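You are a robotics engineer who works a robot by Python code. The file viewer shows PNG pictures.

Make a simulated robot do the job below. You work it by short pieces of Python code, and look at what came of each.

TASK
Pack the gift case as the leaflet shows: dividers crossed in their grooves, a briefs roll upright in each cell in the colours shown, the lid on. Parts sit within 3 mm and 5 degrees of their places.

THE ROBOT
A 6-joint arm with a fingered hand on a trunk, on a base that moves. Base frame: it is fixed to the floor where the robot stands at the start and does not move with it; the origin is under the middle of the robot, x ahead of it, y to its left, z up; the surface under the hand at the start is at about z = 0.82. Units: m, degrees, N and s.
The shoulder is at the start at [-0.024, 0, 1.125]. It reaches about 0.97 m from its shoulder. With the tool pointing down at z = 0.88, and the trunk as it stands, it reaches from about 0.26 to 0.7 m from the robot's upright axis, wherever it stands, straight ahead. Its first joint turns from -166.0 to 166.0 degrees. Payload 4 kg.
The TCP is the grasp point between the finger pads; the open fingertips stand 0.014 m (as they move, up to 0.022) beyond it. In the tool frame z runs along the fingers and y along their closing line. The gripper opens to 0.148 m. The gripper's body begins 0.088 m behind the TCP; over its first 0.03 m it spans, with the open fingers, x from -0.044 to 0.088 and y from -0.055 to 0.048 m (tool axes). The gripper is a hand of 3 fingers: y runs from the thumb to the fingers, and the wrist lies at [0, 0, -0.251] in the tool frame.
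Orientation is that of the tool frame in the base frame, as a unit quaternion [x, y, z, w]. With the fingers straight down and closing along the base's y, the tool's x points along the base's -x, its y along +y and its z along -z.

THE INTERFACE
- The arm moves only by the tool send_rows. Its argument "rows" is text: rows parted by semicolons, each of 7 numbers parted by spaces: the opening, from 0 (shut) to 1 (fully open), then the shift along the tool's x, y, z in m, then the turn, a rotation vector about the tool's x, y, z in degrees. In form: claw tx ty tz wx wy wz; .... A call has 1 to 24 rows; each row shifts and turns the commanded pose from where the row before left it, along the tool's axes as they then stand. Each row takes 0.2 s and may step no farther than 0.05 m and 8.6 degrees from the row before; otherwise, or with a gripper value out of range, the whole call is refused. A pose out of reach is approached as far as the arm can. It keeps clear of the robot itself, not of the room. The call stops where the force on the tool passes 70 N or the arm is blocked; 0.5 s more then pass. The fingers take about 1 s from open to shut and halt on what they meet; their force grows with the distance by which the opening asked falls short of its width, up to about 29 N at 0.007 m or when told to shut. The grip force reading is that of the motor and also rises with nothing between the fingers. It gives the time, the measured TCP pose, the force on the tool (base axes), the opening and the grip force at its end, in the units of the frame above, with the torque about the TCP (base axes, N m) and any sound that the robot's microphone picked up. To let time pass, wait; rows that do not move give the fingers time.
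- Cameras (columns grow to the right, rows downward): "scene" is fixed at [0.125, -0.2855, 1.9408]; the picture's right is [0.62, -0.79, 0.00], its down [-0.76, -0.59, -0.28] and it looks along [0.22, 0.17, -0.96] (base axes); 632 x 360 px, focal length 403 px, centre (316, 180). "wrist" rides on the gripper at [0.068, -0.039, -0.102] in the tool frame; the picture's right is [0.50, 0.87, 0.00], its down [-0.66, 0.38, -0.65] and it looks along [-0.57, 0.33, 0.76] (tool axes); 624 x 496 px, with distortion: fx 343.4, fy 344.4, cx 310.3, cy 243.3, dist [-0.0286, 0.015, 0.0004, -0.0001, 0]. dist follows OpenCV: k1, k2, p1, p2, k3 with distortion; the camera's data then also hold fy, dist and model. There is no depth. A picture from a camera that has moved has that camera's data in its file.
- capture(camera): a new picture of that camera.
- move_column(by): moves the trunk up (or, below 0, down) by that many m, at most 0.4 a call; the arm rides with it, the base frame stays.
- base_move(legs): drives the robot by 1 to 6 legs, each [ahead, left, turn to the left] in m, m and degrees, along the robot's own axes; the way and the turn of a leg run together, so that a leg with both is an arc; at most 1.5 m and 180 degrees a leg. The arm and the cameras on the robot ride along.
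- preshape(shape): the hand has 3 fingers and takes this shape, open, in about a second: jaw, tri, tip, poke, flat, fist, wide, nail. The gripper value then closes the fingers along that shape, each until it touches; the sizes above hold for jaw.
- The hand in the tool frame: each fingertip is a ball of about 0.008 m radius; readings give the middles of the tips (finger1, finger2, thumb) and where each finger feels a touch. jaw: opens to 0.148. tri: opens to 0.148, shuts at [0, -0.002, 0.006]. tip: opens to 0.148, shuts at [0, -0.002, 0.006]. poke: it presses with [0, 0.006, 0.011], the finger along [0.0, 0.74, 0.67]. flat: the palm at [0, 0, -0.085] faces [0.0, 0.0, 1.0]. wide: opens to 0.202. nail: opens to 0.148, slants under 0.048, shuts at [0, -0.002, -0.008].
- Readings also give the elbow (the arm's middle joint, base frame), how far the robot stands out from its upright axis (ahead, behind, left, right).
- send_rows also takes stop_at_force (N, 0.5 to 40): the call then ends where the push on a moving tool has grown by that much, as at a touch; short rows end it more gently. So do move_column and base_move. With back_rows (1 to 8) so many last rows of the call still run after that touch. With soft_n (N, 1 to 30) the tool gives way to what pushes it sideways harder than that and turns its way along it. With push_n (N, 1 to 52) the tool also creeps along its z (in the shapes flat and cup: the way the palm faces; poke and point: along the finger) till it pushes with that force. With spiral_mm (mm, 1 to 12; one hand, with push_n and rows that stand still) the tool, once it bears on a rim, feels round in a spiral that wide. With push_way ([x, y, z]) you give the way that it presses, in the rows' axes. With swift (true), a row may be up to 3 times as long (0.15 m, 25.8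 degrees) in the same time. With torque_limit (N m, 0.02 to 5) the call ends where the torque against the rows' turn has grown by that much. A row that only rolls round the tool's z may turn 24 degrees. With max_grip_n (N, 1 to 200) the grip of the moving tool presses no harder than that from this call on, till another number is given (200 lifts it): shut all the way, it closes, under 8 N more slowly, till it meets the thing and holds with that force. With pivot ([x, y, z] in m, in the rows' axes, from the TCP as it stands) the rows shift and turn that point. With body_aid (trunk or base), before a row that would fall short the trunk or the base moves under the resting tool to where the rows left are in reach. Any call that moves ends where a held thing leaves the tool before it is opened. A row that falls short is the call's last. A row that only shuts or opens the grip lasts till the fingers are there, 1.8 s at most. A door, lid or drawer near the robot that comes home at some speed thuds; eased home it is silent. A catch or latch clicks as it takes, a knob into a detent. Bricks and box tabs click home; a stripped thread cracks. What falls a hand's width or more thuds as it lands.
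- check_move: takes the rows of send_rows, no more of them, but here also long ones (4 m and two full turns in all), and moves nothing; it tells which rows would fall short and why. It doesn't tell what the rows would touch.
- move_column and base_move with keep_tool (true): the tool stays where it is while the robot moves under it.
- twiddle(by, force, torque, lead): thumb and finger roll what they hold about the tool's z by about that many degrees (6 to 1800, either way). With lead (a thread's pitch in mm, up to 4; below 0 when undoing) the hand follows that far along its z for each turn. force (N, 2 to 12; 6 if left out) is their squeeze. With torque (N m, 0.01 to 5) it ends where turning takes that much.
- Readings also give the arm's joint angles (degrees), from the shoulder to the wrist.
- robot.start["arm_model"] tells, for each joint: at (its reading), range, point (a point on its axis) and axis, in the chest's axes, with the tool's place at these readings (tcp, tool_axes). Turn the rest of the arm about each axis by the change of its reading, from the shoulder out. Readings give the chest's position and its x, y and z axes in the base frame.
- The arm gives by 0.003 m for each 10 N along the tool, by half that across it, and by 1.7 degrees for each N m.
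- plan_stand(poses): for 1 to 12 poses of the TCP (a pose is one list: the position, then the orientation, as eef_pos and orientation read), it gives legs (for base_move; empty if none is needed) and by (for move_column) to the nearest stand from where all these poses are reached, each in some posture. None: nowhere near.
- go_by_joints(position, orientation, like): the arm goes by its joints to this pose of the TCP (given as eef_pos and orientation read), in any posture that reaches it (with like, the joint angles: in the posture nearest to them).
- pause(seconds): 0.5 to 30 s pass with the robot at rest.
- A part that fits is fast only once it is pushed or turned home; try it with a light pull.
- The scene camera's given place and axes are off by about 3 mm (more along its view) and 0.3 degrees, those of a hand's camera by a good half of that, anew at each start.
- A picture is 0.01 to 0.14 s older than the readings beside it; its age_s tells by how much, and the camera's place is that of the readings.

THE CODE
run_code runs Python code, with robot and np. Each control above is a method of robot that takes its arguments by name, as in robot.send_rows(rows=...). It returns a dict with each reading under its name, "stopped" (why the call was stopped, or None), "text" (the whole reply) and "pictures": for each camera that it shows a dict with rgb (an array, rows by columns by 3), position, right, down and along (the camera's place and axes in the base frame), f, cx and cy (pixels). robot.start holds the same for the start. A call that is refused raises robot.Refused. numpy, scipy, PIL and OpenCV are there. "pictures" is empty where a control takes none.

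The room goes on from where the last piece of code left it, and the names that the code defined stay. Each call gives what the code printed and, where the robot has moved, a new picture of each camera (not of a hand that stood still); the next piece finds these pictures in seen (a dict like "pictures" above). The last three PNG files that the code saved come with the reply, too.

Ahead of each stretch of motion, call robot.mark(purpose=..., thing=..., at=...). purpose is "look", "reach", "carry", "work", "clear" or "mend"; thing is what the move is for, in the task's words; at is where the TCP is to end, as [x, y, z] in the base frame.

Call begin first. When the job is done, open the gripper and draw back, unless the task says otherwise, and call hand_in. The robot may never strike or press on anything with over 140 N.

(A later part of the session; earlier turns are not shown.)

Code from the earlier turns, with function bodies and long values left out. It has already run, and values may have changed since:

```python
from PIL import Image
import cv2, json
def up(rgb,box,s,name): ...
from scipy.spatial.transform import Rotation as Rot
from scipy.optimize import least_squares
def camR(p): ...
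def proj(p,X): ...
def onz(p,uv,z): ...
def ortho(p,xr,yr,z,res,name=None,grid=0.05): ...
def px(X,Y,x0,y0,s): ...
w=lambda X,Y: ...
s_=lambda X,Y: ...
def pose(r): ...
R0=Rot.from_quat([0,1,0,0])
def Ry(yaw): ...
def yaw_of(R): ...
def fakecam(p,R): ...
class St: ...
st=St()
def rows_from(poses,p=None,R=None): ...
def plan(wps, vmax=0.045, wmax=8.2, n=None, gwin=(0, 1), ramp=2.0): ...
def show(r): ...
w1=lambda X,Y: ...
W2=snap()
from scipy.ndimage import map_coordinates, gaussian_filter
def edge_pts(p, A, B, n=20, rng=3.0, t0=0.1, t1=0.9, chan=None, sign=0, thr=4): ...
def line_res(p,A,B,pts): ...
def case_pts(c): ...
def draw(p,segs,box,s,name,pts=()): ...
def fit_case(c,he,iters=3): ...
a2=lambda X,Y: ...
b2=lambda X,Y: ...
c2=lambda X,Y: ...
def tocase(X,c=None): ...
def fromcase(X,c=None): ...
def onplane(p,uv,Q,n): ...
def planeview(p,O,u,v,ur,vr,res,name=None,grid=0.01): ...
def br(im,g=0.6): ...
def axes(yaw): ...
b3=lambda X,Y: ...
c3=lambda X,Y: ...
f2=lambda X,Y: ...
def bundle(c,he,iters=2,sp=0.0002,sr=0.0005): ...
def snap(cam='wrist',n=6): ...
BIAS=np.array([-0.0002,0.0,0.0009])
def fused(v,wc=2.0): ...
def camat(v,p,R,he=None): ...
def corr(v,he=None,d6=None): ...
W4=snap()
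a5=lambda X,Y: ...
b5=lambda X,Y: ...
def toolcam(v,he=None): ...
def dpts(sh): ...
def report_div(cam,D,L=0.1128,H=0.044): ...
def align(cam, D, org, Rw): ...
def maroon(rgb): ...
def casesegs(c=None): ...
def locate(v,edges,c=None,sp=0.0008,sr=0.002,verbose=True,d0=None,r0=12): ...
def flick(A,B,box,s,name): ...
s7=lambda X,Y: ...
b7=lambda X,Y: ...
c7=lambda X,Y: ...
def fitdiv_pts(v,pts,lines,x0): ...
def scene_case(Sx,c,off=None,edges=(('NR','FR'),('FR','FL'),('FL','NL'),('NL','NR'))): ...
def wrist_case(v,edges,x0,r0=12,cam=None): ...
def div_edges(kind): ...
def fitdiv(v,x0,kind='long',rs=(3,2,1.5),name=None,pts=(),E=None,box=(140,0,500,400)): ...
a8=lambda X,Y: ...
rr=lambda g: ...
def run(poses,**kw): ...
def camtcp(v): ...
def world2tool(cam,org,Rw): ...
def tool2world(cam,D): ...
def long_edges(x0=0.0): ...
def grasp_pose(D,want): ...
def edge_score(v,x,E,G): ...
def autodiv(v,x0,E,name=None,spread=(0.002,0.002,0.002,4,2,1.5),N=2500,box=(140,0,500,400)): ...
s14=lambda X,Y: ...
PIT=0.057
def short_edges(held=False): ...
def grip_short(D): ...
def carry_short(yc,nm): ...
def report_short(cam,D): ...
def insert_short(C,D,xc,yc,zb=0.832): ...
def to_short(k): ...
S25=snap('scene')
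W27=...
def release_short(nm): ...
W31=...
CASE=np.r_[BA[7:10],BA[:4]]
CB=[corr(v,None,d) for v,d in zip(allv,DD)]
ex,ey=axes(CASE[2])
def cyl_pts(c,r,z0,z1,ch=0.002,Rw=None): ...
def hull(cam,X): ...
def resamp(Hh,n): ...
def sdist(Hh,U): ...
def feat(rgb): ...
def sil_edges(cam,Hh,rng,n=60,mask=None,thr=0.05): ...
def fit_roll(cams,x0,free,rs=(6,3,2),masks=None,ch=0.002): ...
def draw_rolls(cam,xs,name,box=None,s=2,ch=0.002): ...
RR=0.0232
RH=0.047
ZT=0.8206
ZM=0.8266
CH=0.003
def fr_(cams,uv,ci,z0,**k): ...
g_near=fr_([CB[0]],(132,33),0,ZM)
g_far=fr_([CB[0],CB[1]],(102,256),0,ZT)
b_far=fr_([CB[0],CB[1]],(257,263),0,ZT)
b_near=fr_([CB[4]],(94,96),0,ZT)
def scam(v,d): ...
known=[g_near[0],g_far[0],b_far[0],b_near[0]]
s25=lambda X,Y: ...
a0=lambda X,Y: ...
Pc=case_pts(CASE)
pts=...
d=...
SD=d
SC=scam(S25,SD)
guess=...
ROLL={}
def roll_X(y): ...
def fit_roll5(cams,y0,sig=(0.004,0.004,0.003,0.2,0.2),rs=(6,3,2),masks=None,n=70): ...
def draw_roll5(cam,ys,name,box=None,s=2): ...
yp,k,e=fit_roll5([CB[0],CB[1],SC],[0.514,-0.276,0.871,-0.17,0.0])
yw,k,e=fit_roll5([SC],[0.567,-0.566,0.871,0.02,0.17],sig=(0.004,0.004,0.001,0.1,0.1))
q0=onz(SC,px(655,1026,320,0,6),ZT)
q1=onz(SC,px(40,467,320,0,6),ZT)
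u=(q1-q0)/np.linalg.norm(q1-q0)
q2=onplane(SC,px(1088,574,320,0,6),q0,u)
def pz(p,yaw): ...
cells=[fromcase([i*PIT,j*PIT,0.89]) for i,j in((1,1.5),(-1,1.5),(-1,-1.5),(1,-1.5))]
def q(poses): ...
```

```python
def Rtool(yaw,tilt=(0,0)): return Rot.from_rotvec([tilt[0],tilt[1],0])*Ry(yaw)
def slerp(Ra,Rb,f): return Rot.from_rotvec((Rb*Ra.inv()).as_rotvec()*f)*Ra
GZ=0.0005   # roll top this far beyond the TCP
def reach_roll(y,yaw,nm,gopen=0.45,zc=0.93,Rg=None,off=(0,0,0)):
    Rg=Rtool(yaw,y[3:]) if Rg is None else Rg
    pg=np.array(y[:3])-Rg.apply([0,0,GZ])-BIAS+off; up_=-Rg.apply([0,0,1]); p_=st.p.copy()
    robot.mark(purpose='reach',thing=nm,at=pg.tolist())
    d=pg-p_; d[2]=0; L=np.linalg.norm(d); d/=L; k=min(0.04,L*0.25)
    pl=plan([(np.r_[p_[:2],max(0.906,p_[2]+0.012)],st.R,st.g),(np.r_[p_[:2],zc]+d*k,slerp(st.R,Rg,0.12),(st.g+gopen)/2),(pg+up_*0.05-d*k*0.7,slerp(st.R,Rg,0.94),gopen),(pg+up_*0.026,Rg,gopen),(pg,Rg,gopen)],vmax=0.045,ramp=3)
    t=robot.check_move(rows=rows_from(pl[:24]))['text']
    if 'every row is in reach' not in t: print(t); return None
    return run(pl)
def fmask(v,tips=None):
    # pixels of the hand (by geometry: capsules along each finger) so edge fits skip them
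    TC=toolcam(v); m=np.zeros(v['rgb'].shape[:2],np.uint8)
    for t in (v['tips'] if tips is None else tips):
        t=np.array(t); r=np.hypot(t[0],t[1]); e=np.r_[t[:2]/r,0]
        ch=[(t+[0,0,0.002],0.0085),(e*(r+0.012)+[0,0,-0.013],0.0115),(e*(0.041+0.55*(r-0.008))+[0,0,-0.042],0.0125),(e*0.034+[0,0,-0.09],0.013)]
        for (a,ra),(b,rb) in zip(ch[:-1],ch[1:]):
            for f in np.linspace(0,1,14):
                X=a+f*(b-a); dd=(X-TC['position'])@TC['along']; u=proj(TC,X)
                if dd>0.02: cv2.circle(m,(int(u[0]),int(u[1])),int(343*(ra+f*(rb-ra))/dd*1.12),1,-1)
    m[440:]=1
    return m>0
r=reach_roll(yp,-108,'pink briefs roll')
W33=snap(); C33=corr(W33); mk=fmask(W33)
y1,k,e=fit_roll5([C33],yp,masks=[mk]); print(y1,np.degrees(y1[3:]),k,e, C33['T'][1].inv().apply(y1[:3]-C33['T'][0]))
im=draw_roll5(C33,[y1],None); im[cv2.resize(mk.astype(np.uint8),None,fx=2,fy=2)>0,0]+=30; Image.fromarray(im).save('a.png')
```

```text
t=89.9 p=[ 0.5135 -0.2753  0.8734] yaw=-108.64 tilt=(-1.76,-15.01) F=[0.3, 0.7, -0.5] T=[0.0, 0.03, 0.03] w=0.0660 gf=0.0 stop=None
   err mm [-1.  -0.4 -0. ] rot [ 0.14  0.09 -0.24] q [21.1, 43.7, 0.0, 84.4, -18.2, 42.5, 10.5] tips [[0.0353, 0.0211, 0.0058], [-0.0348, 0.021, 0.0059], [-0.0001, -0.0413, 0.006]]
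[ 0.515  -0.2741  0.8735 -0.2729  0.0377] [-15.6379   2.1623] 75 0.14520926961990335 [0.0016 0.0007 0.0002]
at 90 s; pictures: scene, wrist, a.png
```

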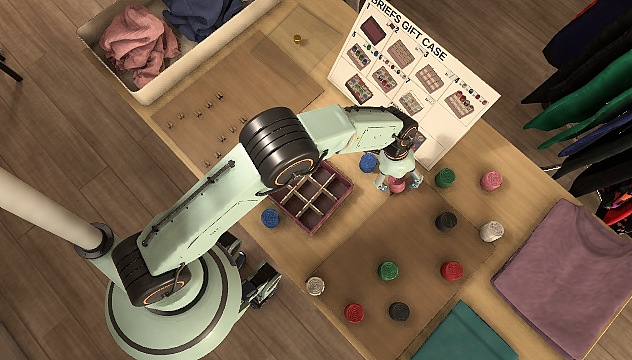

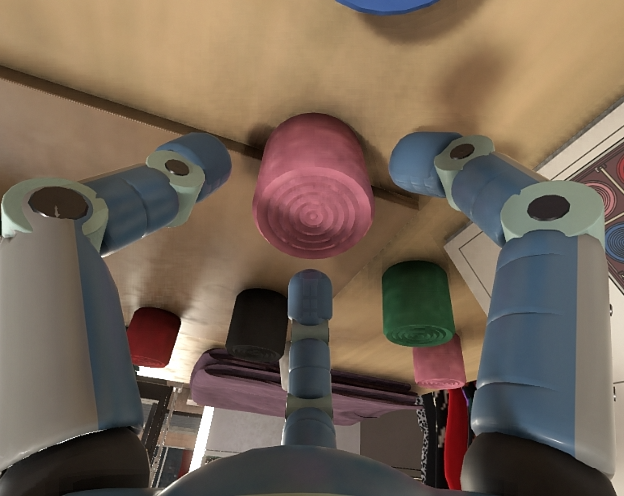

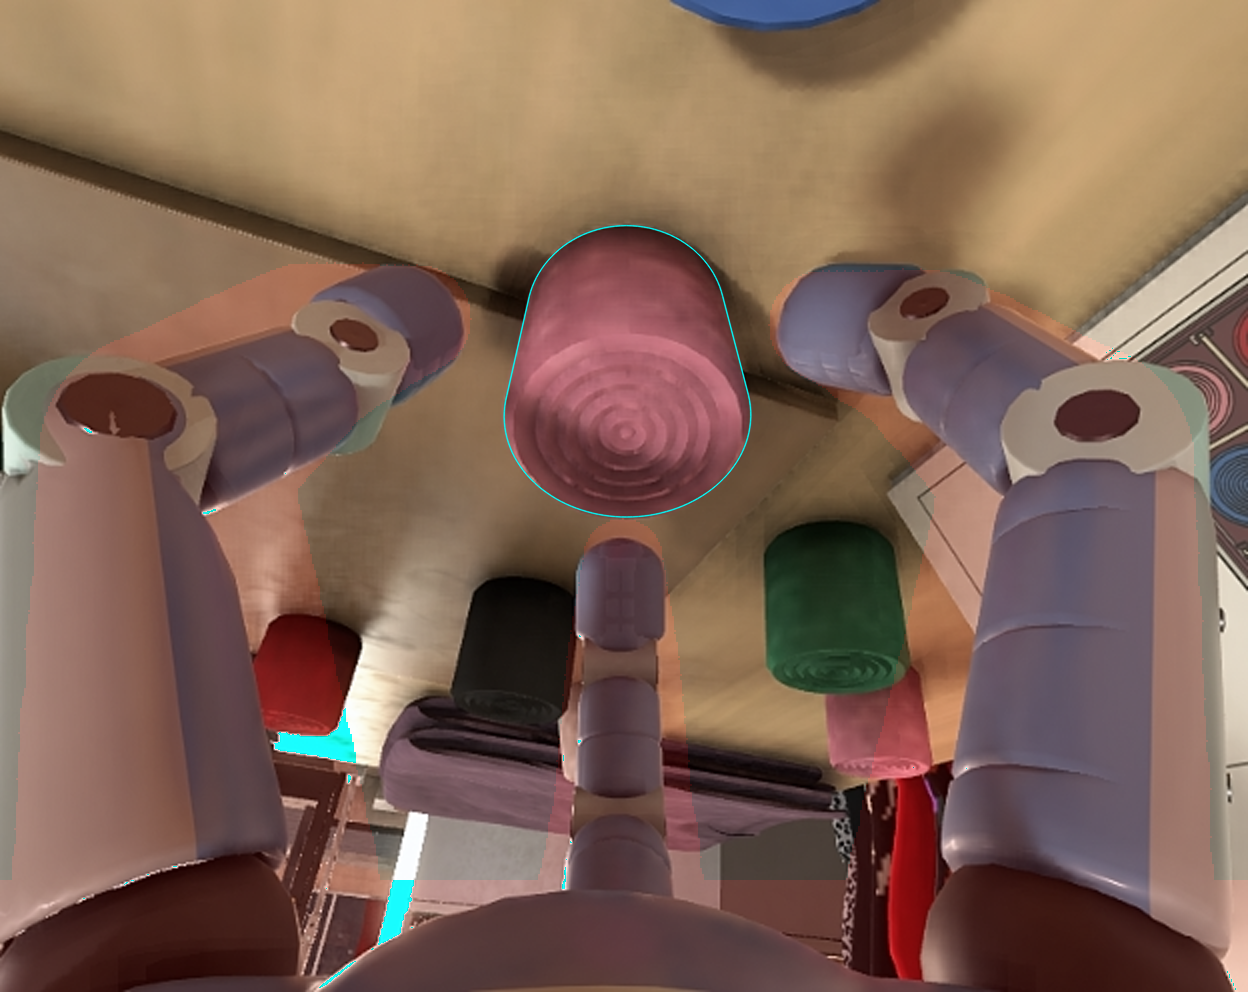

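```python
def roll_in_tool(v,y0=None,rs=(6,3,2),name=None):
    # fit in a frame that is the tool frame flipped so that z is up
    cam=camat(v,np.zeros(3),R0); y0=np.array([0,0,-GZ,0,0.]) if y0 is None else y0
    y,k,e=fit_roll5([cam],y0,sig=(0.003,0.003,0.002,0.1,0.1),masks=[fmask(v)],rs=rs,n=100)
    D=np.r_[R0.inv().apply(y[:3]),(R0.inv()*Rot.from_rotvec([y[3],y[4],0])*R0).as_rotvec()]
    print('roll in tool',(D[:3]*1000).round(1),np.degrees(D[3:]).round(1),'n',k,'med',round(e,2))
    if name: draw_roll5(cam,[y],name,(170,60,450,330),4)
    return D,y
def close_roll(D,force=8):
    pg=st.p+st.R.apply(D[:3]-[0,0,GZ])
    return run([(pg,st.R,min(st.g,0.39)),(pg,st.R,0.0)],max_grip_n=force)
D33,y33=roll_in_tool(W33)
r=close_roll(D33)
W34=snap(); D34,y34=roll_in_tool(W34,name='a.png')
```

```text
roll in tool [1.5 0.7 0.2] [ 0.3 -0.3  0. ] n 105 med 0.24
t=91.6 p=[ 0.5142 -0.2724  0.8724] yaw=-108.60 tilt=(-1.62,-15.20) F=[0.8, -0.3, -0.5] T=[-0.03, 0.0, 0.0] w=0.0433 gf=7.7 stop=None
   err mm [-1.4  1.3 -0.9] rot [-0.06 -0.03 -0.15] q [20.9, 43.6, 0.0, 84.4, -18.3, 42.5, 10.8] tips [[0.025, 0.0142, 0.0068], [-0.0248, 0.0154, 0.0046], [-0.0001, -0.0284, 0.0055]]
    touch: [[0.0196, 0.0116, 0.0055], [-0.0214, 0.0126, 0.005], [-0.0006, -0.0233, 0.0061]]
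roll in tool [-7.7  4.6  4.4] [5.6 9.4 0. ] n 75 med 0.62
at 92 s; pictures: scene, wrist, a.png
```

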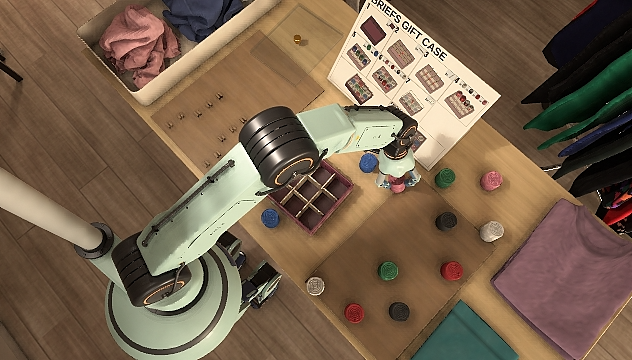

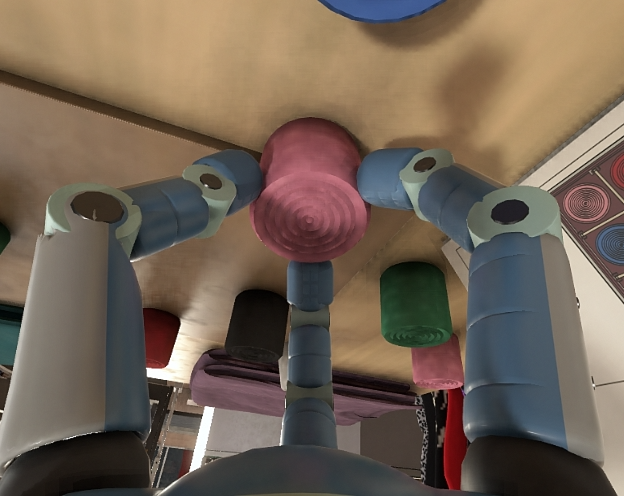

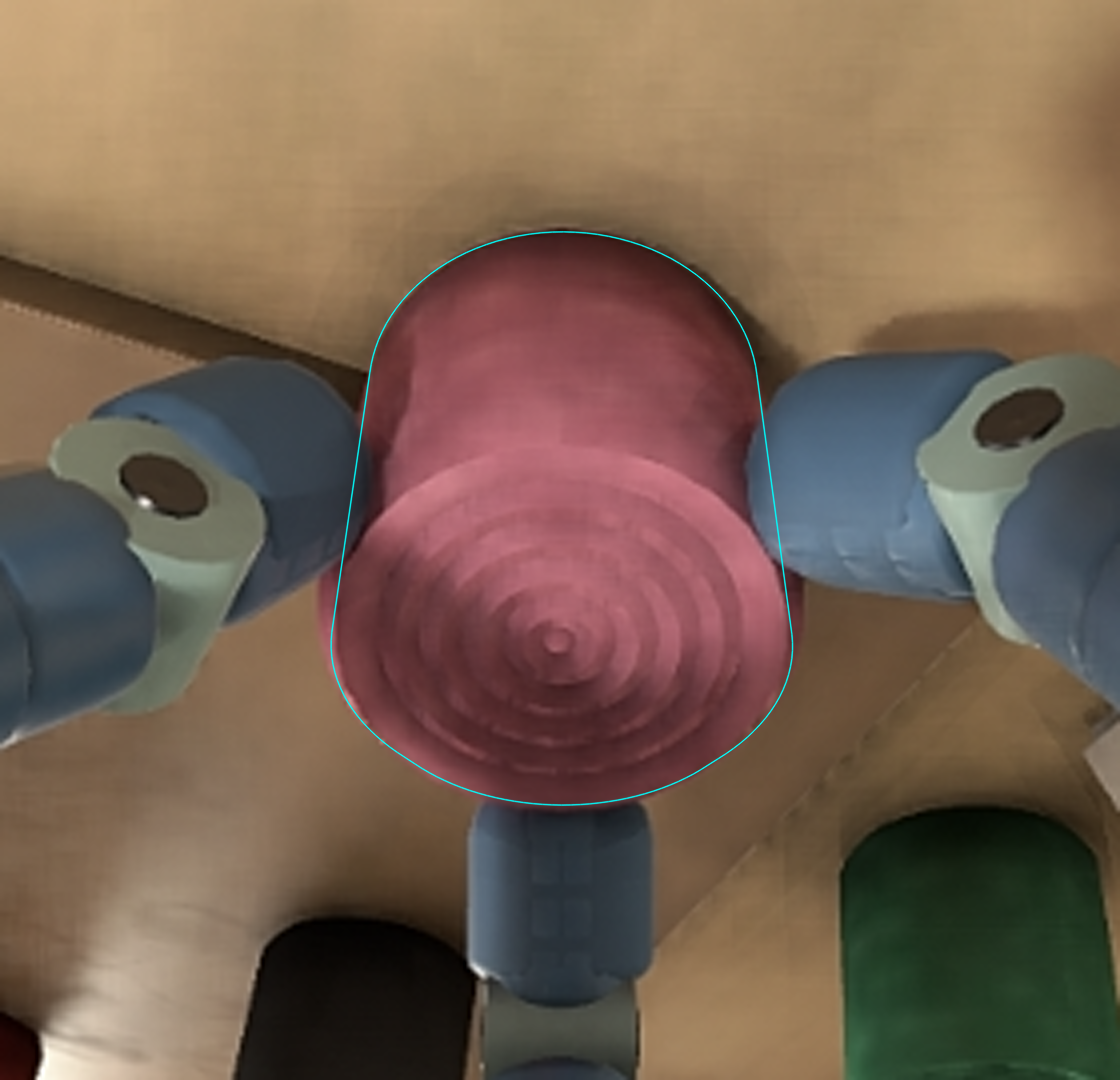

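```python
def roll_held(v,name=None,z0=GZ):
    cam=camat(v,np.zeros(3),R0); m=cv2.dilate(fmask(v).astype(np.uint8),np.ones((9,9)))>0; m[150:212]=True
    tips=np.array(v['tips']); cen=R0.apply(tips.mean(0))*0.6
    y=np.array([0,0,-z0,0,0.])
    for rg in (7,4,2):
        E=sil_edges(cam,hull(cam,roll_X(y)),rg,140,mask=m)
        def f(y):
            ax=Rot.from_rotvec([y[3],y[4],0]).apply([0,0,1]); c=y[:3]+ax*(-0.0055-y[2])/ax[2]
            return np.r_[sdist(hull(cam,roll_X(y)),E)/0.8,(c[:2]-cen[:2])/0.0005,(y[2]+z0)/0.002,y[3:]/0.08]
        o=least_squares(f,y,loss='soft_l1',x_scale=[.001,.001,.001,.02,.02]); y=o.x
    D=np.r_[R0.inv().apply(y[:3]),(R0.inv()*Rot.from_rotvec([y[3],y[4],0])*R0).as_rotvec()]
    bot=D[:3]+Rot.from_rotvec(D[3:]).apply([0,0,RH])
    print('held roll top',(D[:3]*1000).round(1),'tilt',np.degrees(D[3:5]).round(1),'bottom',(bot*1000).round(1),'n',len(E),'med',np.median(np.abs(o.fun[:len(E)])*0.8).round(2))
    if name: draw_roll5(cam,[y],name,(170,60,450,330),4)
    return D
D34=roll_held(W34)
def cell(i,j,z): return fromcase([i*PIT,j*PIT,z])
def carry_roll(i,j,yaw,nm,zh=0.936,lift=0.03):
    tg=cell(i,j,zh); RT=Ry(yaw); p_=st.p.copy()
    robot.mark(purpose='carry',thing=nm,at=[tg[0],tg[1],0.89])
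    d=tg-p_; d[2]=0; L=np.linalg.norm(d); d/=L; k=min(0.04,L*0.25)
    pl=plan([(p_+[0,0,lift],st.R,0),(np.r_[p_[:2],0.943]+d*k,slerp(st.R,RT,0.25),0),(tg-d*k+[0,0,0.009],slerp(st.R,RT,0.95),0),(tg,RT,0)],vmax=0.04,ramp=3)
    t=robot.check_move(rows=rows_from(pl[:24]))['text']
    if 'every row is in reach' not in t: print(t); return None
    return run(pl)
r=carry_roll(1,1.5,-108,'pink briefs roll')
W35=snap(); D35=roll_held(W35,'a.png'); C35=corr(W35); draw(C35,casesegs(),(0,0,624,496),2,'b.png');
```

```text
held roll top [-0.4  0.4  0.3] tilt [-0.4 -1. ] bottom [-1.2  0.7 47.3] n 80 med 0.19
t=94.4 p=[0.4044 0.0126 0.9373] yaw=-108.23 tilt=(-0.02,0.41) F=[0.3, -0.1, -0.1] T=[0.03, 0.01, 0.0] w=0.0433 gf=8.0 stop=None
   err mm [0.1 0.2 1.3] rot [ 0.41  0.02 -0.23] q [-1.5, 18.1, 0.0, 118.8, 0.1, 35.5, 19.6] tips [[0.024, 0.0145, 0.0056], [-0.0262, 0.0148, 0.0054], [-0.0001, -0.0284, 0.0055]]
    touch: [[0.0197, 0.0114, 0.0051], [-0.0215, 0.0113, 0.0052], [-0.0018, -0.0226, 0.0057]]
held roll top [-0.3 -0.  -0.1] tilt [-0.7 -0.6] bottom [-0.8  0.5 46.9] n 79 med 0.16
at 94 s; pictures: scene, wrist, a.png, b.png
```

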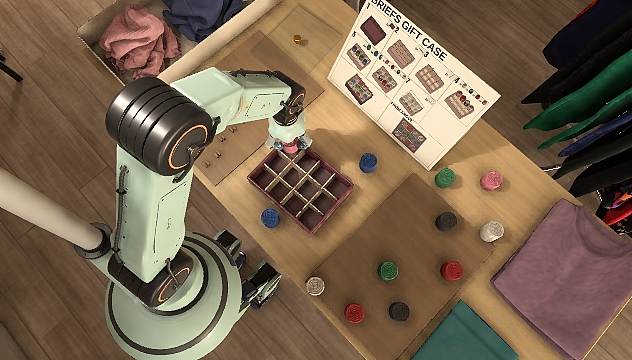

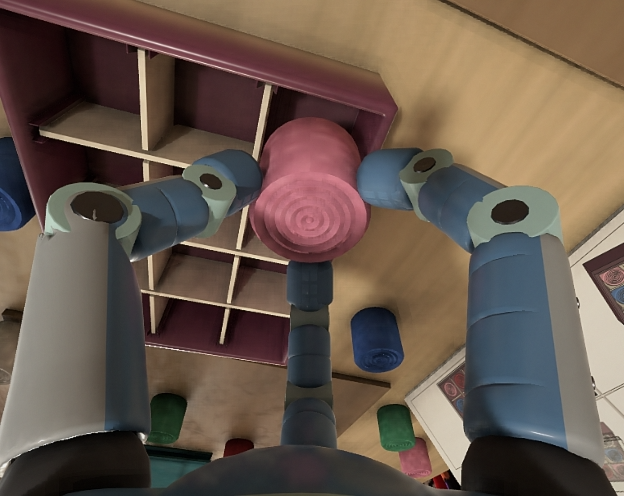

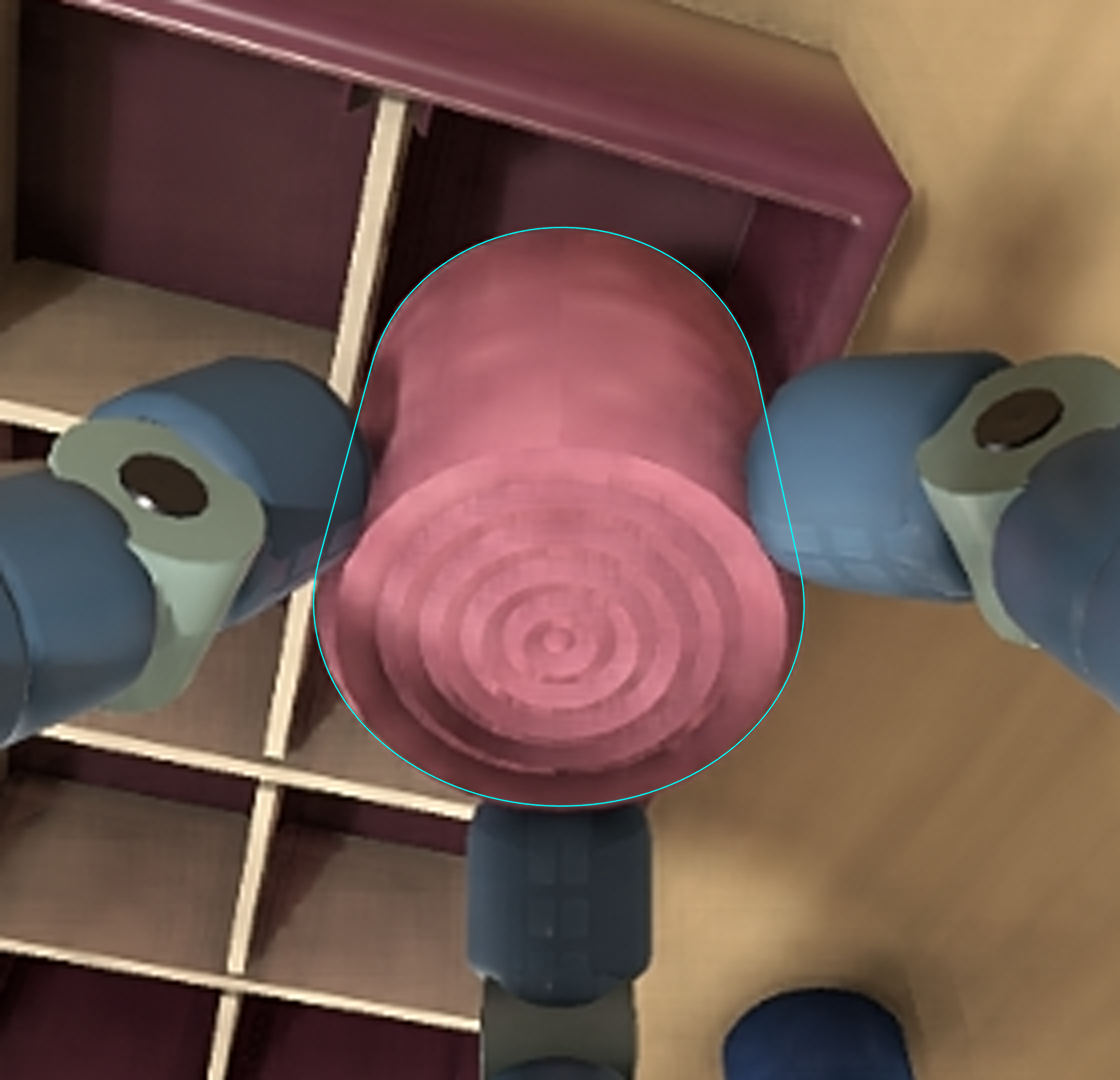

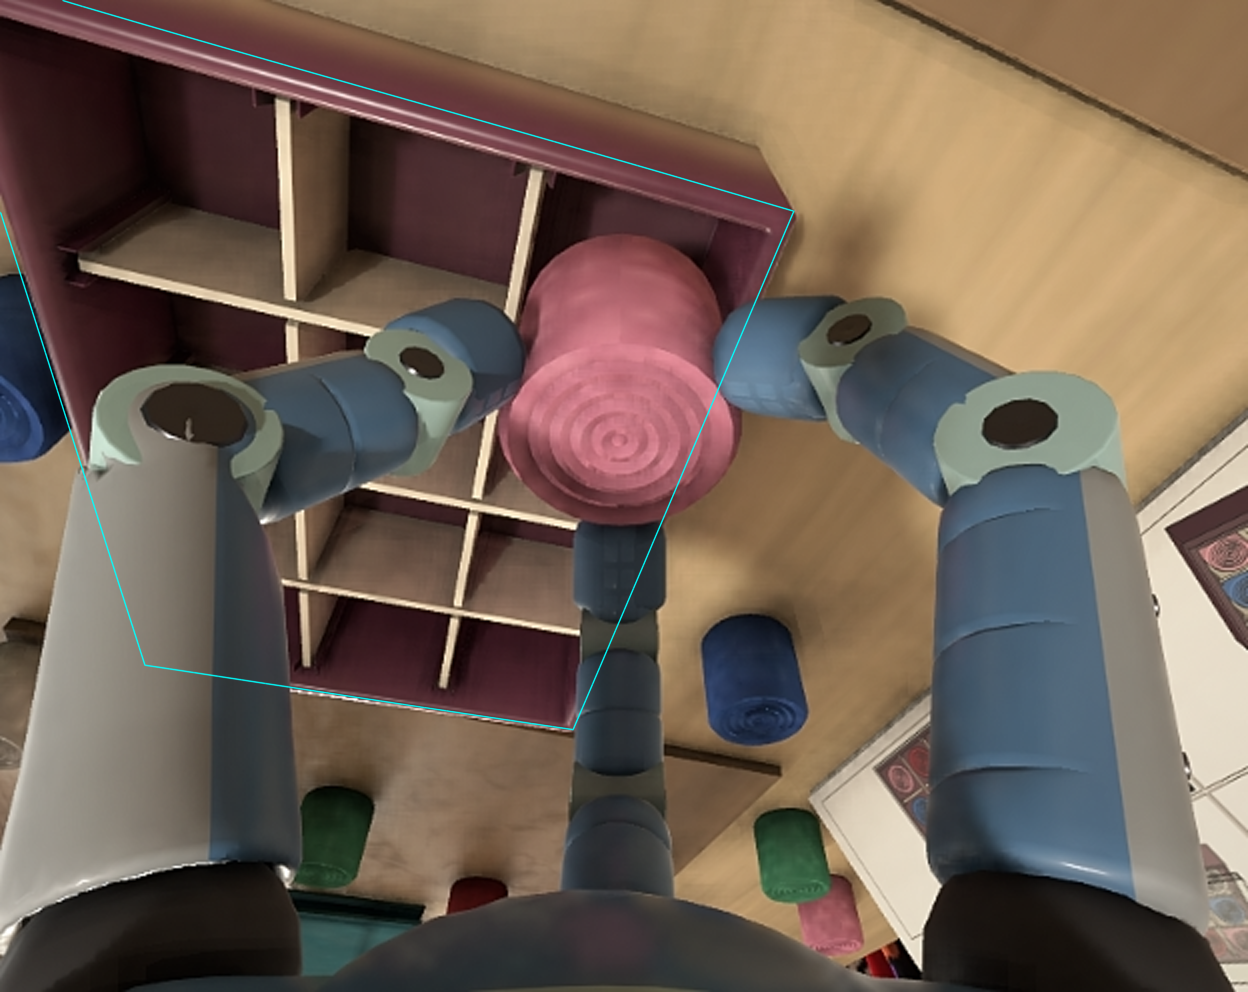

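```python
ZD=0.8715; PLACED={}
def grid_segs():
    S_=[]
    for x in (-PIT/2,PIT/2):
        for a,b in((-0.108,-0.063),(-0.051,-0.006),(0.006,0.051),(0.063,0.108)): S_.append(((x,a,ZD),(x,b,ZD),(1,0,0)))
    for y in (-PIT,0,PIT):
        for a,b in((-0.079,-0.033),(-0.024,0.024),(0.033,0.079)): S_.append(((a,y,ZD),(b,y,ZD),(0,1,0)))
    return [tuple(np.array(q,float) for q in s) for s in S_]
GS=grid_segs()
def occl_mask(v,cam,held=True):
    m=cv2.dilate(fmask(v).astype(np.uint8),np.ones((7,7)))
    if held: cv2.fillConvexPoly(m,hull(camat(v,np.zeros(3),R0),cyl_pts([0,0],RR+0.002,-RH-0.002,0.002)).round().astype(np.int32),1)
    for (i,j) in PLACED:
        X=cyl_pts(cell(i,j,0)[:2],RR+0.001,ZD,0.8755,0.001)
        if (proj(cam,X)>-5000).all() and np.abs(proj(cam,X)).max()<3000: cv2.fillConvexPoly(m,hull(cam,X).round().astype(np.int32),1)
    return m>0
def locate_grid(v,held=True,name=None,sp=0.003,sr=0.0025,r0=9,d0=None,extra=None):
    L=np.log(v['rgb'].astype(float).mean(2)+10); d=np.zeros(6) if d0 is None else np.array(d0,float); P=case_pts(CASE)
    for it,rg in enumerate((r0,4,2,1.5)):
        cam=corr(v,None,d); m=occl_mask(v,cam,held); E=[]
        if extra is not None: m=m|extra
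        ok=lambda u:4<u[0]<619 and 4<u[1]<491 and not m[int(u[1]),int(u[0])]
        for a,b,n in GS:
            A,B=fromcase(a),fromcase(b); nw=fromcase(n)-fromcase([0,0,0]); pts=[]
            for t in np.linspace(0.05,0.95,8):
                X=A+t*(B-A); u=proj(cam,X)
                if not ok(u): continue
                dd=proj(cam,X+(B-A)*0.01)-u; dd/=np.linalg.norm(dd); nn=np.array([-dd[1],dd[0]]); w=abs((proj(cam,X+nw*0.0015)-u)@nn)
                s=np.arange(-rg-w-3,rg+w+3,0.125); q=u+s[:,None]*nn
                pr=sum(map_coordinates(L,[q[:,1]+k*dd[1],q[:,0]+k*dd[0]],order=1,mode='nearest') for k in(-1,0,1))/3
                g=np.gradient(gaussian_filter(pr,4),s); ss=np.arange(-rg,rg+.01,0.125)
                g1=np.interp(ss-w,s,g); g2=-np.interp(ss+w,s,g); sc_=np.sqrt(np.clip(g1,0,None)+0.004)*np.sqrt(np.clip(g2,0,None)+0.004); k=int(np.argmax(sc_))
                if sc_[k]>0.06 and 0<k<len(ss)-1: pts.append((t,u+ss[k]*nn))
            if pts: E.append((A,B,pts))
        cc=tocase(cam['position'])
        for a,b,inside in(('NR','NL',cc[0]>-CASE[3]),('FR','FL',cc[0]<CASE[3]),('NR','FR',cc[1]>-CASE[4]),('NL','FL',cc[1]<CASE[4])):
            if inside and it>0:
                with np.errstate(all='ignore'): pts=[q for q in edge_pts(cam,P[a],P[b],24,rg,0.03,0.97,chan=np.array([-0.3,1,-0.3]),thr=6) if ok(q[1])]
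                if pts: E.append((P[a],P[b],pts))
        f=lambda d:np.concatenate([line_res(corr(v,None,d),A,B,e)/0.6 for A,B,e in E]+[d[:3]/np.array([sp,sp,0.0015]),d[3:]/np.array([sr,sr,sr*2])])
        o=least_squares(f,d,loss='soft_l1' if it==0 else 'cauchy',x_scale=0.001); d=o.x
    cam=corr(v,None,d); sd=np.sqrt(np.diag(np.linalg.inv(o.jac.T@o.jac)))
    cam['q']=(len(o.fun)-6,float(np.median(np.abs(o.fun[:-6]))*0.6),sd[:2].max())
    print('grid d',(d[:3]*1000).round(1),np.degrees(d[3:]).round(2),'n %d med %.2f'%cam['q'][:2],'sd',(sd[:3]*1000).round(2))
    if name: draw(cam,[(A,B) for A,B,e in E],(0,0,624,496),2,name,[q[1] for A,B,e in E for q in e])
    return cam
def roll_report(cam,D,i,j):
    p,R=cam['T']; top=p+R.apply(D[:3]); bot=top+(R*Rot.from_rotvec(D[3:])).apply([0,0,RH]); c=np.array([i*PIT,j*PIT,0])
    print('vs cell: top',((tocase(top)-c)*1000).round(1),'bottom',((tocase(bot)-c)*1000).round(1),'tcp',((tocase(p)-c)*1000).round(1))
    return tocase(top)-c,tocase(bot)-c
C35=locate_grid(W35,name='a.png'); roll_report(C35,D35,1,1.5);
```

```text
grid d [-1.8  2.   0.9] [ 0.04 -0.45  0.18] n 76 med 0.12 sd [0.21 0.22 0.39]
vs cell: top [ -2.3   1.4 937.9] bottom [ -1.5   0.9 890.9] tcp [ -2.2   1.7 937.9]
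at 94 s; pictures: a.png
```

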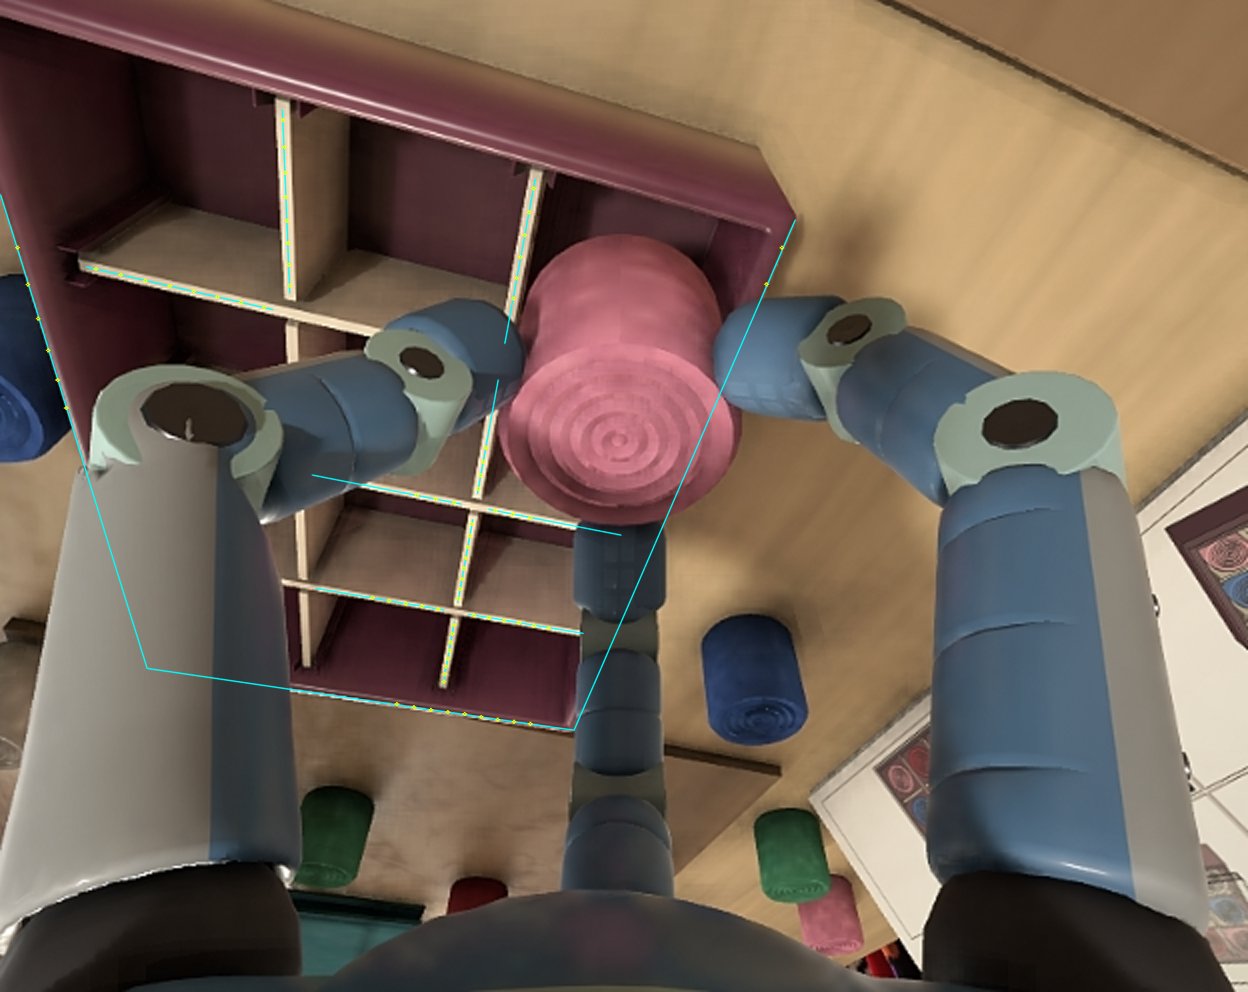

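```python
def lower_roll(cam,D,i,j,ztcp,saf=3,fix=True):
    p,R=cam['T']; Rw=R*Rot.from_rotvec(D[3:]); ax=Rw.apply([0,0,1]); rv=np.cross(ax,[0,0,-1.]) if fix else np.zeros(3)
    if np.linalg.norm(rv)<np.radians(1.5): rv=rv*0
    Rc=Rot.from_rotvec(rv); mid=p+(Rc*R).apply(D[:3]+Rot.from_rotvec(D[3:]).apply([0,0,RH*0.55]))
    dxy=cell(i,j,0)-mid; dxy[2]=0; p_=st.p+dxy; dz=ztcp-p[2]; Rn=Rc*st.R
    n=int(np.ceil(-dz/0.0049)); pl=[(p_+[0,0,dz*k/n]-dxy*max(0,1-k/2),slerp(st.R,Rn,min(1,k/2)),0) for k in range(1,n+1)]
    return run(pl,stop_at_force=saf)
r=lower_roll(C35,D35,1,1.5,0.884)
W36=snap(); D36=roll_held(W36); C36=locate_grid(W36,name='a.png'); roll_report(C36,D36,1,1.5);
```

```text
t=97.2 p=[0.4057 0.0117 0.8896] yaw=-108.23 tilt=(-0.02,0.41) F=[-0.4, 0.0, -0.7] T=[0.03, 0.01, 0.01] w=0.0426 gf=8.2 stop=stopped in row 11: the force on the tool changed by as much as was asked; the commanded pose now lies on the row's line, as far along as the tool got
   err mm [-0.4  0.6  0.9] rot [ 0.41  0.02 -0.23] q [-1.3, 24.2, 0.0, 119.1, 0.5, 29.0, 19.1] tips [[0.0253, 0.0147, 0.006], [-0.0262, 0.0148, 0.0053], [-0.0004, -0.029, 0.0065]]
    touch: [[0.0205, 0.011, 0.0063], [-0.0217, 0.0113, 0.0051], [-0.0007, -0.0237, 0.0056]]
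held roll top [0.5 0.1 0.6] tilt [ 0.6 -4.6] bottom [-3.2 -0.4 47.4] n 65 med 0.63
grid d [-1.   2.   1.2] [ 0.23 -0.15  0.12] n 69 med 0.12 sd [0.15 0.26 0.21]
vs cell: top [  0.7   1.4 890.3] bottom [ -0.6  -1.8 843.4] tcp [  0.5   0.9 890.9]
at 97 s; pictures: scene, wrist, a.png
```

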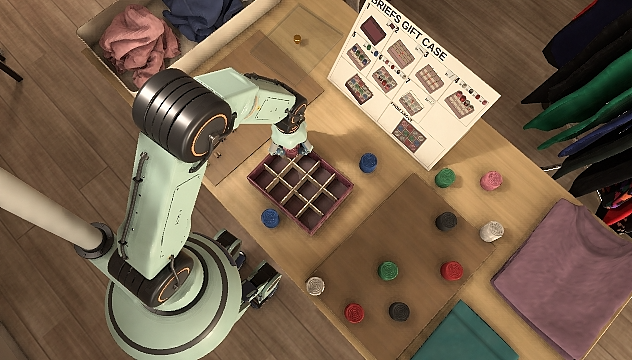

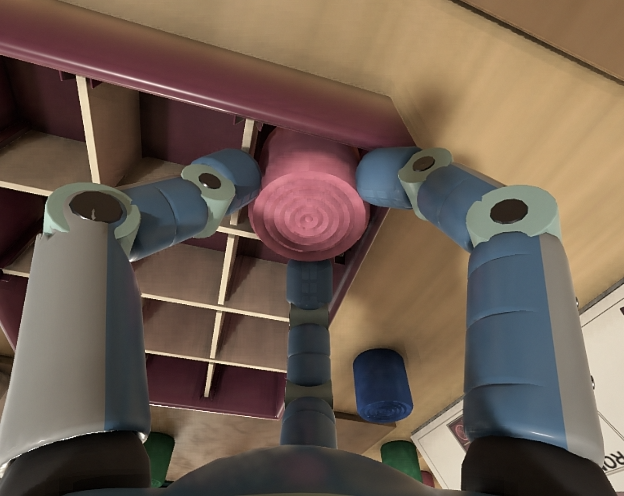

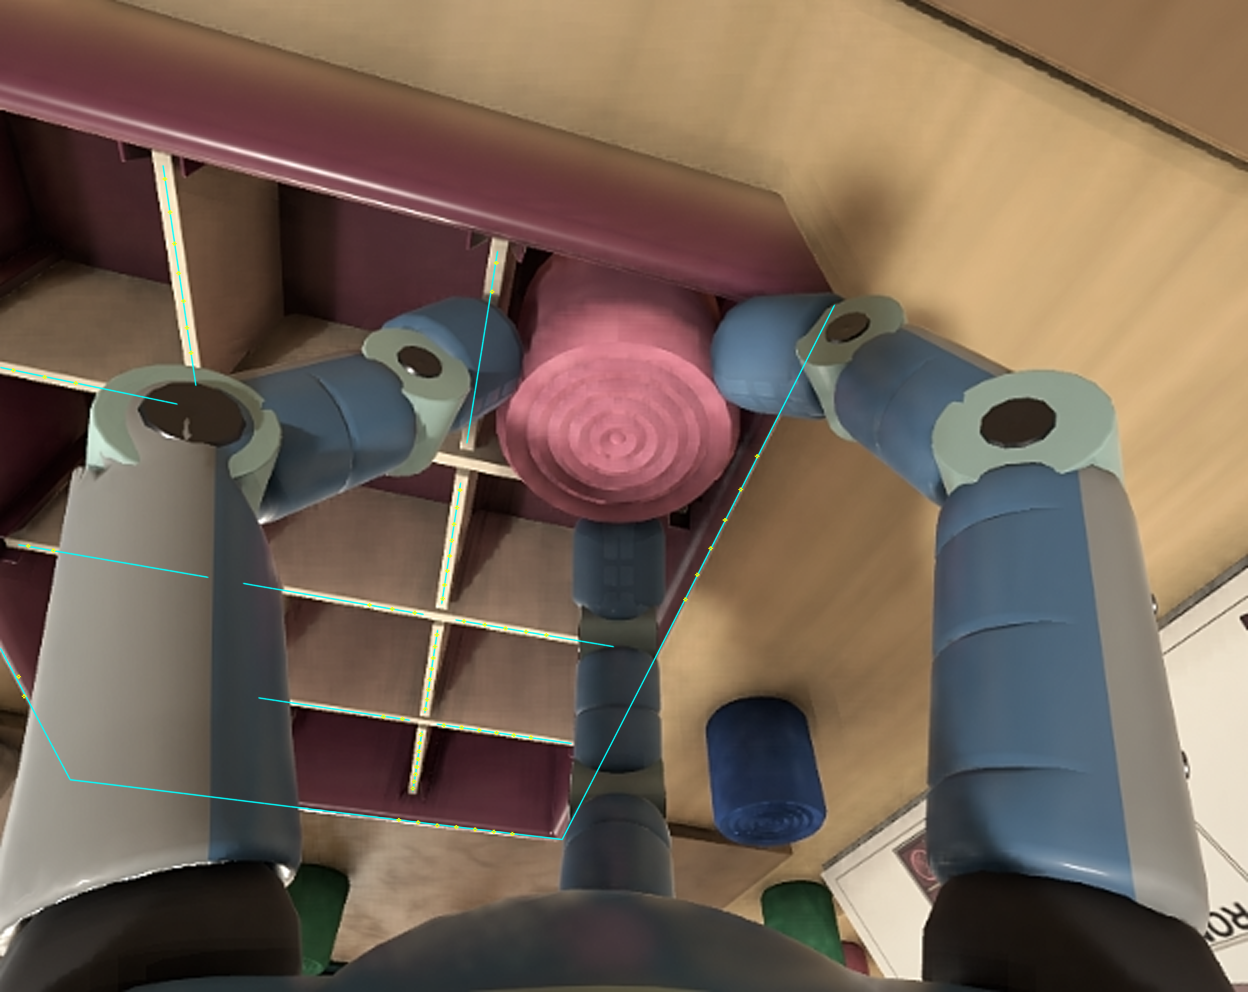

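```python
def release_roll(nm,dz=(0.002,0.007)):
    p_=st.p.copy(); robot.mark(purpose='clear',thing=nm,at=[p_[0],p_[1],0.91])
    return run([(p_+[0,0,dz[0]],st.R,0.335),(p_+[0,0,dz[1]],st.R,0.37)])
def top_center(cam,c0,z,name=None,R=0.018,mask=None,rng=0.005):
    # centre of the concentric pattern on a roll's top, found in the plane z
    res=0.0002; W_=R+rng+0.002; O=np.r_[c0[:2],z]
    us=np.arange(-W_,W_,res); X=O+us[None,:,None]*ex+us[:,None,None]*ey; uv=proj(cam,X).astype(np.float32)
    im=cv2.remap(np.log(cam['rgb'].astype(np.float32).mean(2)+5),uv[...,0],uv[...,1],cv2.INTER_CUBIC)
    ok=np.ones(im.shape,bool) if mask is None else cv2.remap(mask.astype(np.uint8),uv[...,0],uv[...,1],cv2.INTER_NEAREST,borderValue=1)==0
    gx=gaussian_filter(im,2,order=(0,1)); gy=gaussian_filter(im,2,order=(1,0)); mag=np.hypot(gx,gy); U,V=np.meshgrid(us,us)
    sub=(slice(None,None,2),)*2; gx,gy,mag,U,V,ok=[a[sub] for a in(gx,gy,mag,U,V,ok)]; cap=np.percentile(mag,80); w=np.minimum(mag,cap)
    def sc(c):
        du,dv=U-c[0],V-c[1]; r=np.hypot(du,dv)+1e-9; m=ok&(r<R)&(r>0.001); cs=((gx*du+gy*dv)/(r*(mag+1e-9)))**2
        return -(w[m]*cs[m]**8/np.sqrt(r[m])).sum()/(w[m]/np.sqrt(r[m])).sum()
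    g=np.arange(-rng,rng+1e-6,0.0005); S_=np.array([[sc((a,b)) for a in g] for b in g]); b,a=np.unravel_index(S_.argmin(),S_.shape)
    g2=np.arange(-0.0005,0.00051,0.0001); S2=np.array([[sc((g[a]+p,g[b]+q)) for p in g2] for q in g2]); q,p=np.unravel_index(S2.argmin(),S2.shape)
    return O+(g[a]+g2[p])*ex+(g[b]+g2[q])*ey,-S2.min()
ZR=0.875
def check_placed(v,keys,name='a.png'):
    cam=locate_grid(v,held=False); m=fmask(v); out={}
    for k in keys:
        c=cell(*k,ZR); u=proj(cam,c)
        if not(15<u[0]<610 and 15<u[1]<430) or m[int(u[1]),int(u[0])]: continue
        X,s=top_center(cam,c,ZR,mask=m); out[k]=(tocase(X)-tocase(c))[:2]*1000; print(k,PLACED.get(k),'off mm',out[k].round(1),'score %.2f'%s)
    if name:
        im=br(planeview(cam,fromcase([0,0,ZR]),-ey,ex,(-0.125,0.125),(-0.1,0.1),0.0002,grid=0),0.7)
        for k in keys:
            cc=(int((-k[1]*PIT+0.125)/0.0002),int((0.1-k[0]*PIT)/0.0002)); cv2.circle(im,cc,15,(0,255,255),1); cv2.circle(im,cc,int(0.0202/0.0002),(0,255,255),1)
        Image.fromarray(im).save(name)
    return cam,out
r=release_roll('pink briefs roll'); PLACED[(1,1.5)]='pink'
W37=snap(); C37,o_=check_placed(W37,list(PLACED))
```

```text
t=98.1 p=[0.4051 0.0107 0.8964] yaw=-108.23 tilt=(-0.02,0.41) F=[-0.3, -0.6, 0.8] T=[0.01, -0.01, -0.01] w=0.0536 gf=0.0 stop=None
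   err mm [-1.  -0.4  0.7] rot [ 0.41  0.02 -0.23] q [-1.3, 23.4, 0.0, 119.1, 0.4, 29.9, 19.1] tips [[0.0294, 0.0164, 0.0057], [-0.0309, 0.0185, 0.0055], [-0.0001, -0.0348, 0.0061]]
grid d [-1.   2.2  0.9] [ 0.28 -0.34  0.17] n 80 med 0.12 sd [0.12 0.17 0.21]
(1, 1.5) pink off mm [-0.7 -0.9] score 0.61
at 98 s; pictures: scene, wrist, a.png
```

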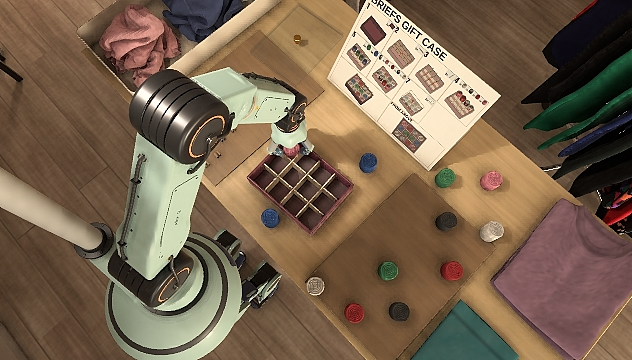

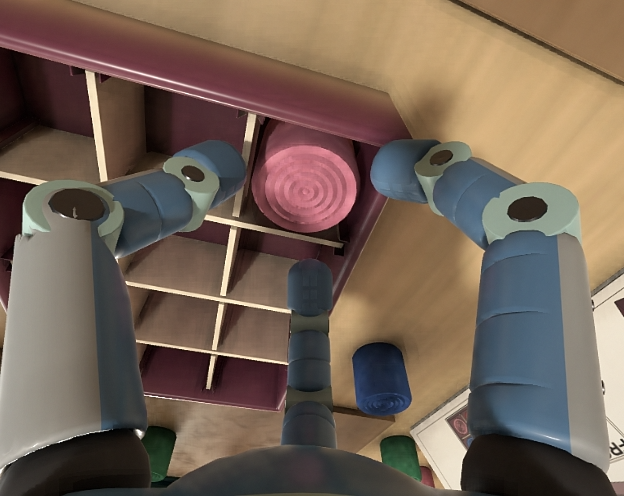

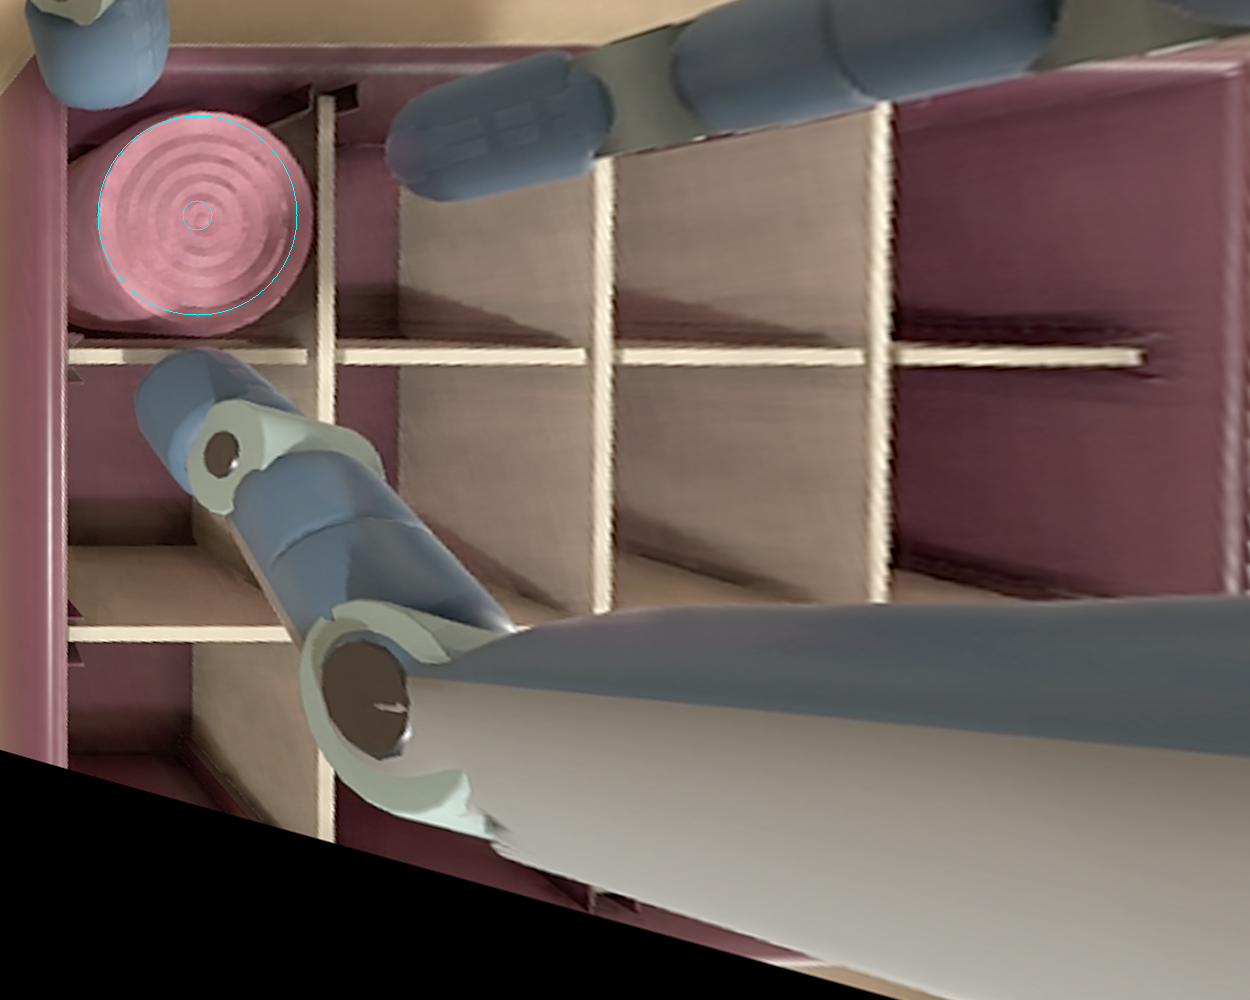

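```python
def y_of(n): x=ROLL[n]; return np.array([x[0],x[1],x[4],0,0.])
def pick(n,yaw,nm,y=None,**k):
    y=y_of(n) if y is None else y
    r=reach_roll(y,yaw,nm,**k)
    if r is None or r['stopped']: return None
    v=snap(); D,yy=roll_in_tool(v,name='a.png'); return v,D
W38,D38=pick('redN',-93,'red briefs roll')
```

```text
t=101.5 p=[ 0.1587 -0.3927  0.8717] yaw=-93.16 tilt=(0.08,0.08) F=[-0.7, -0.1, -0.7] T=[0.0, 0.01, -0.01] w=0.0652 gf=0.1 stop=None
   err mm [-1.4  0.5 -1.5] rot [ 0.08 -0.08 -0.16] q [65.1, 31.1, 0.0, 118.7, 14.9, 27.9, -74.9] tips [[0.0345, 0.0207, 0.0057], [-0.0345, 0.0199, 0.0055], [-0.0009, -0.0414, 0.0061]]
roll in tool [ 0.2 -1.4  1.2] [-2.5 -4.7  0. ] n 90 med 0.62
at 102 s; pictures: scene, wrist, a.png
```

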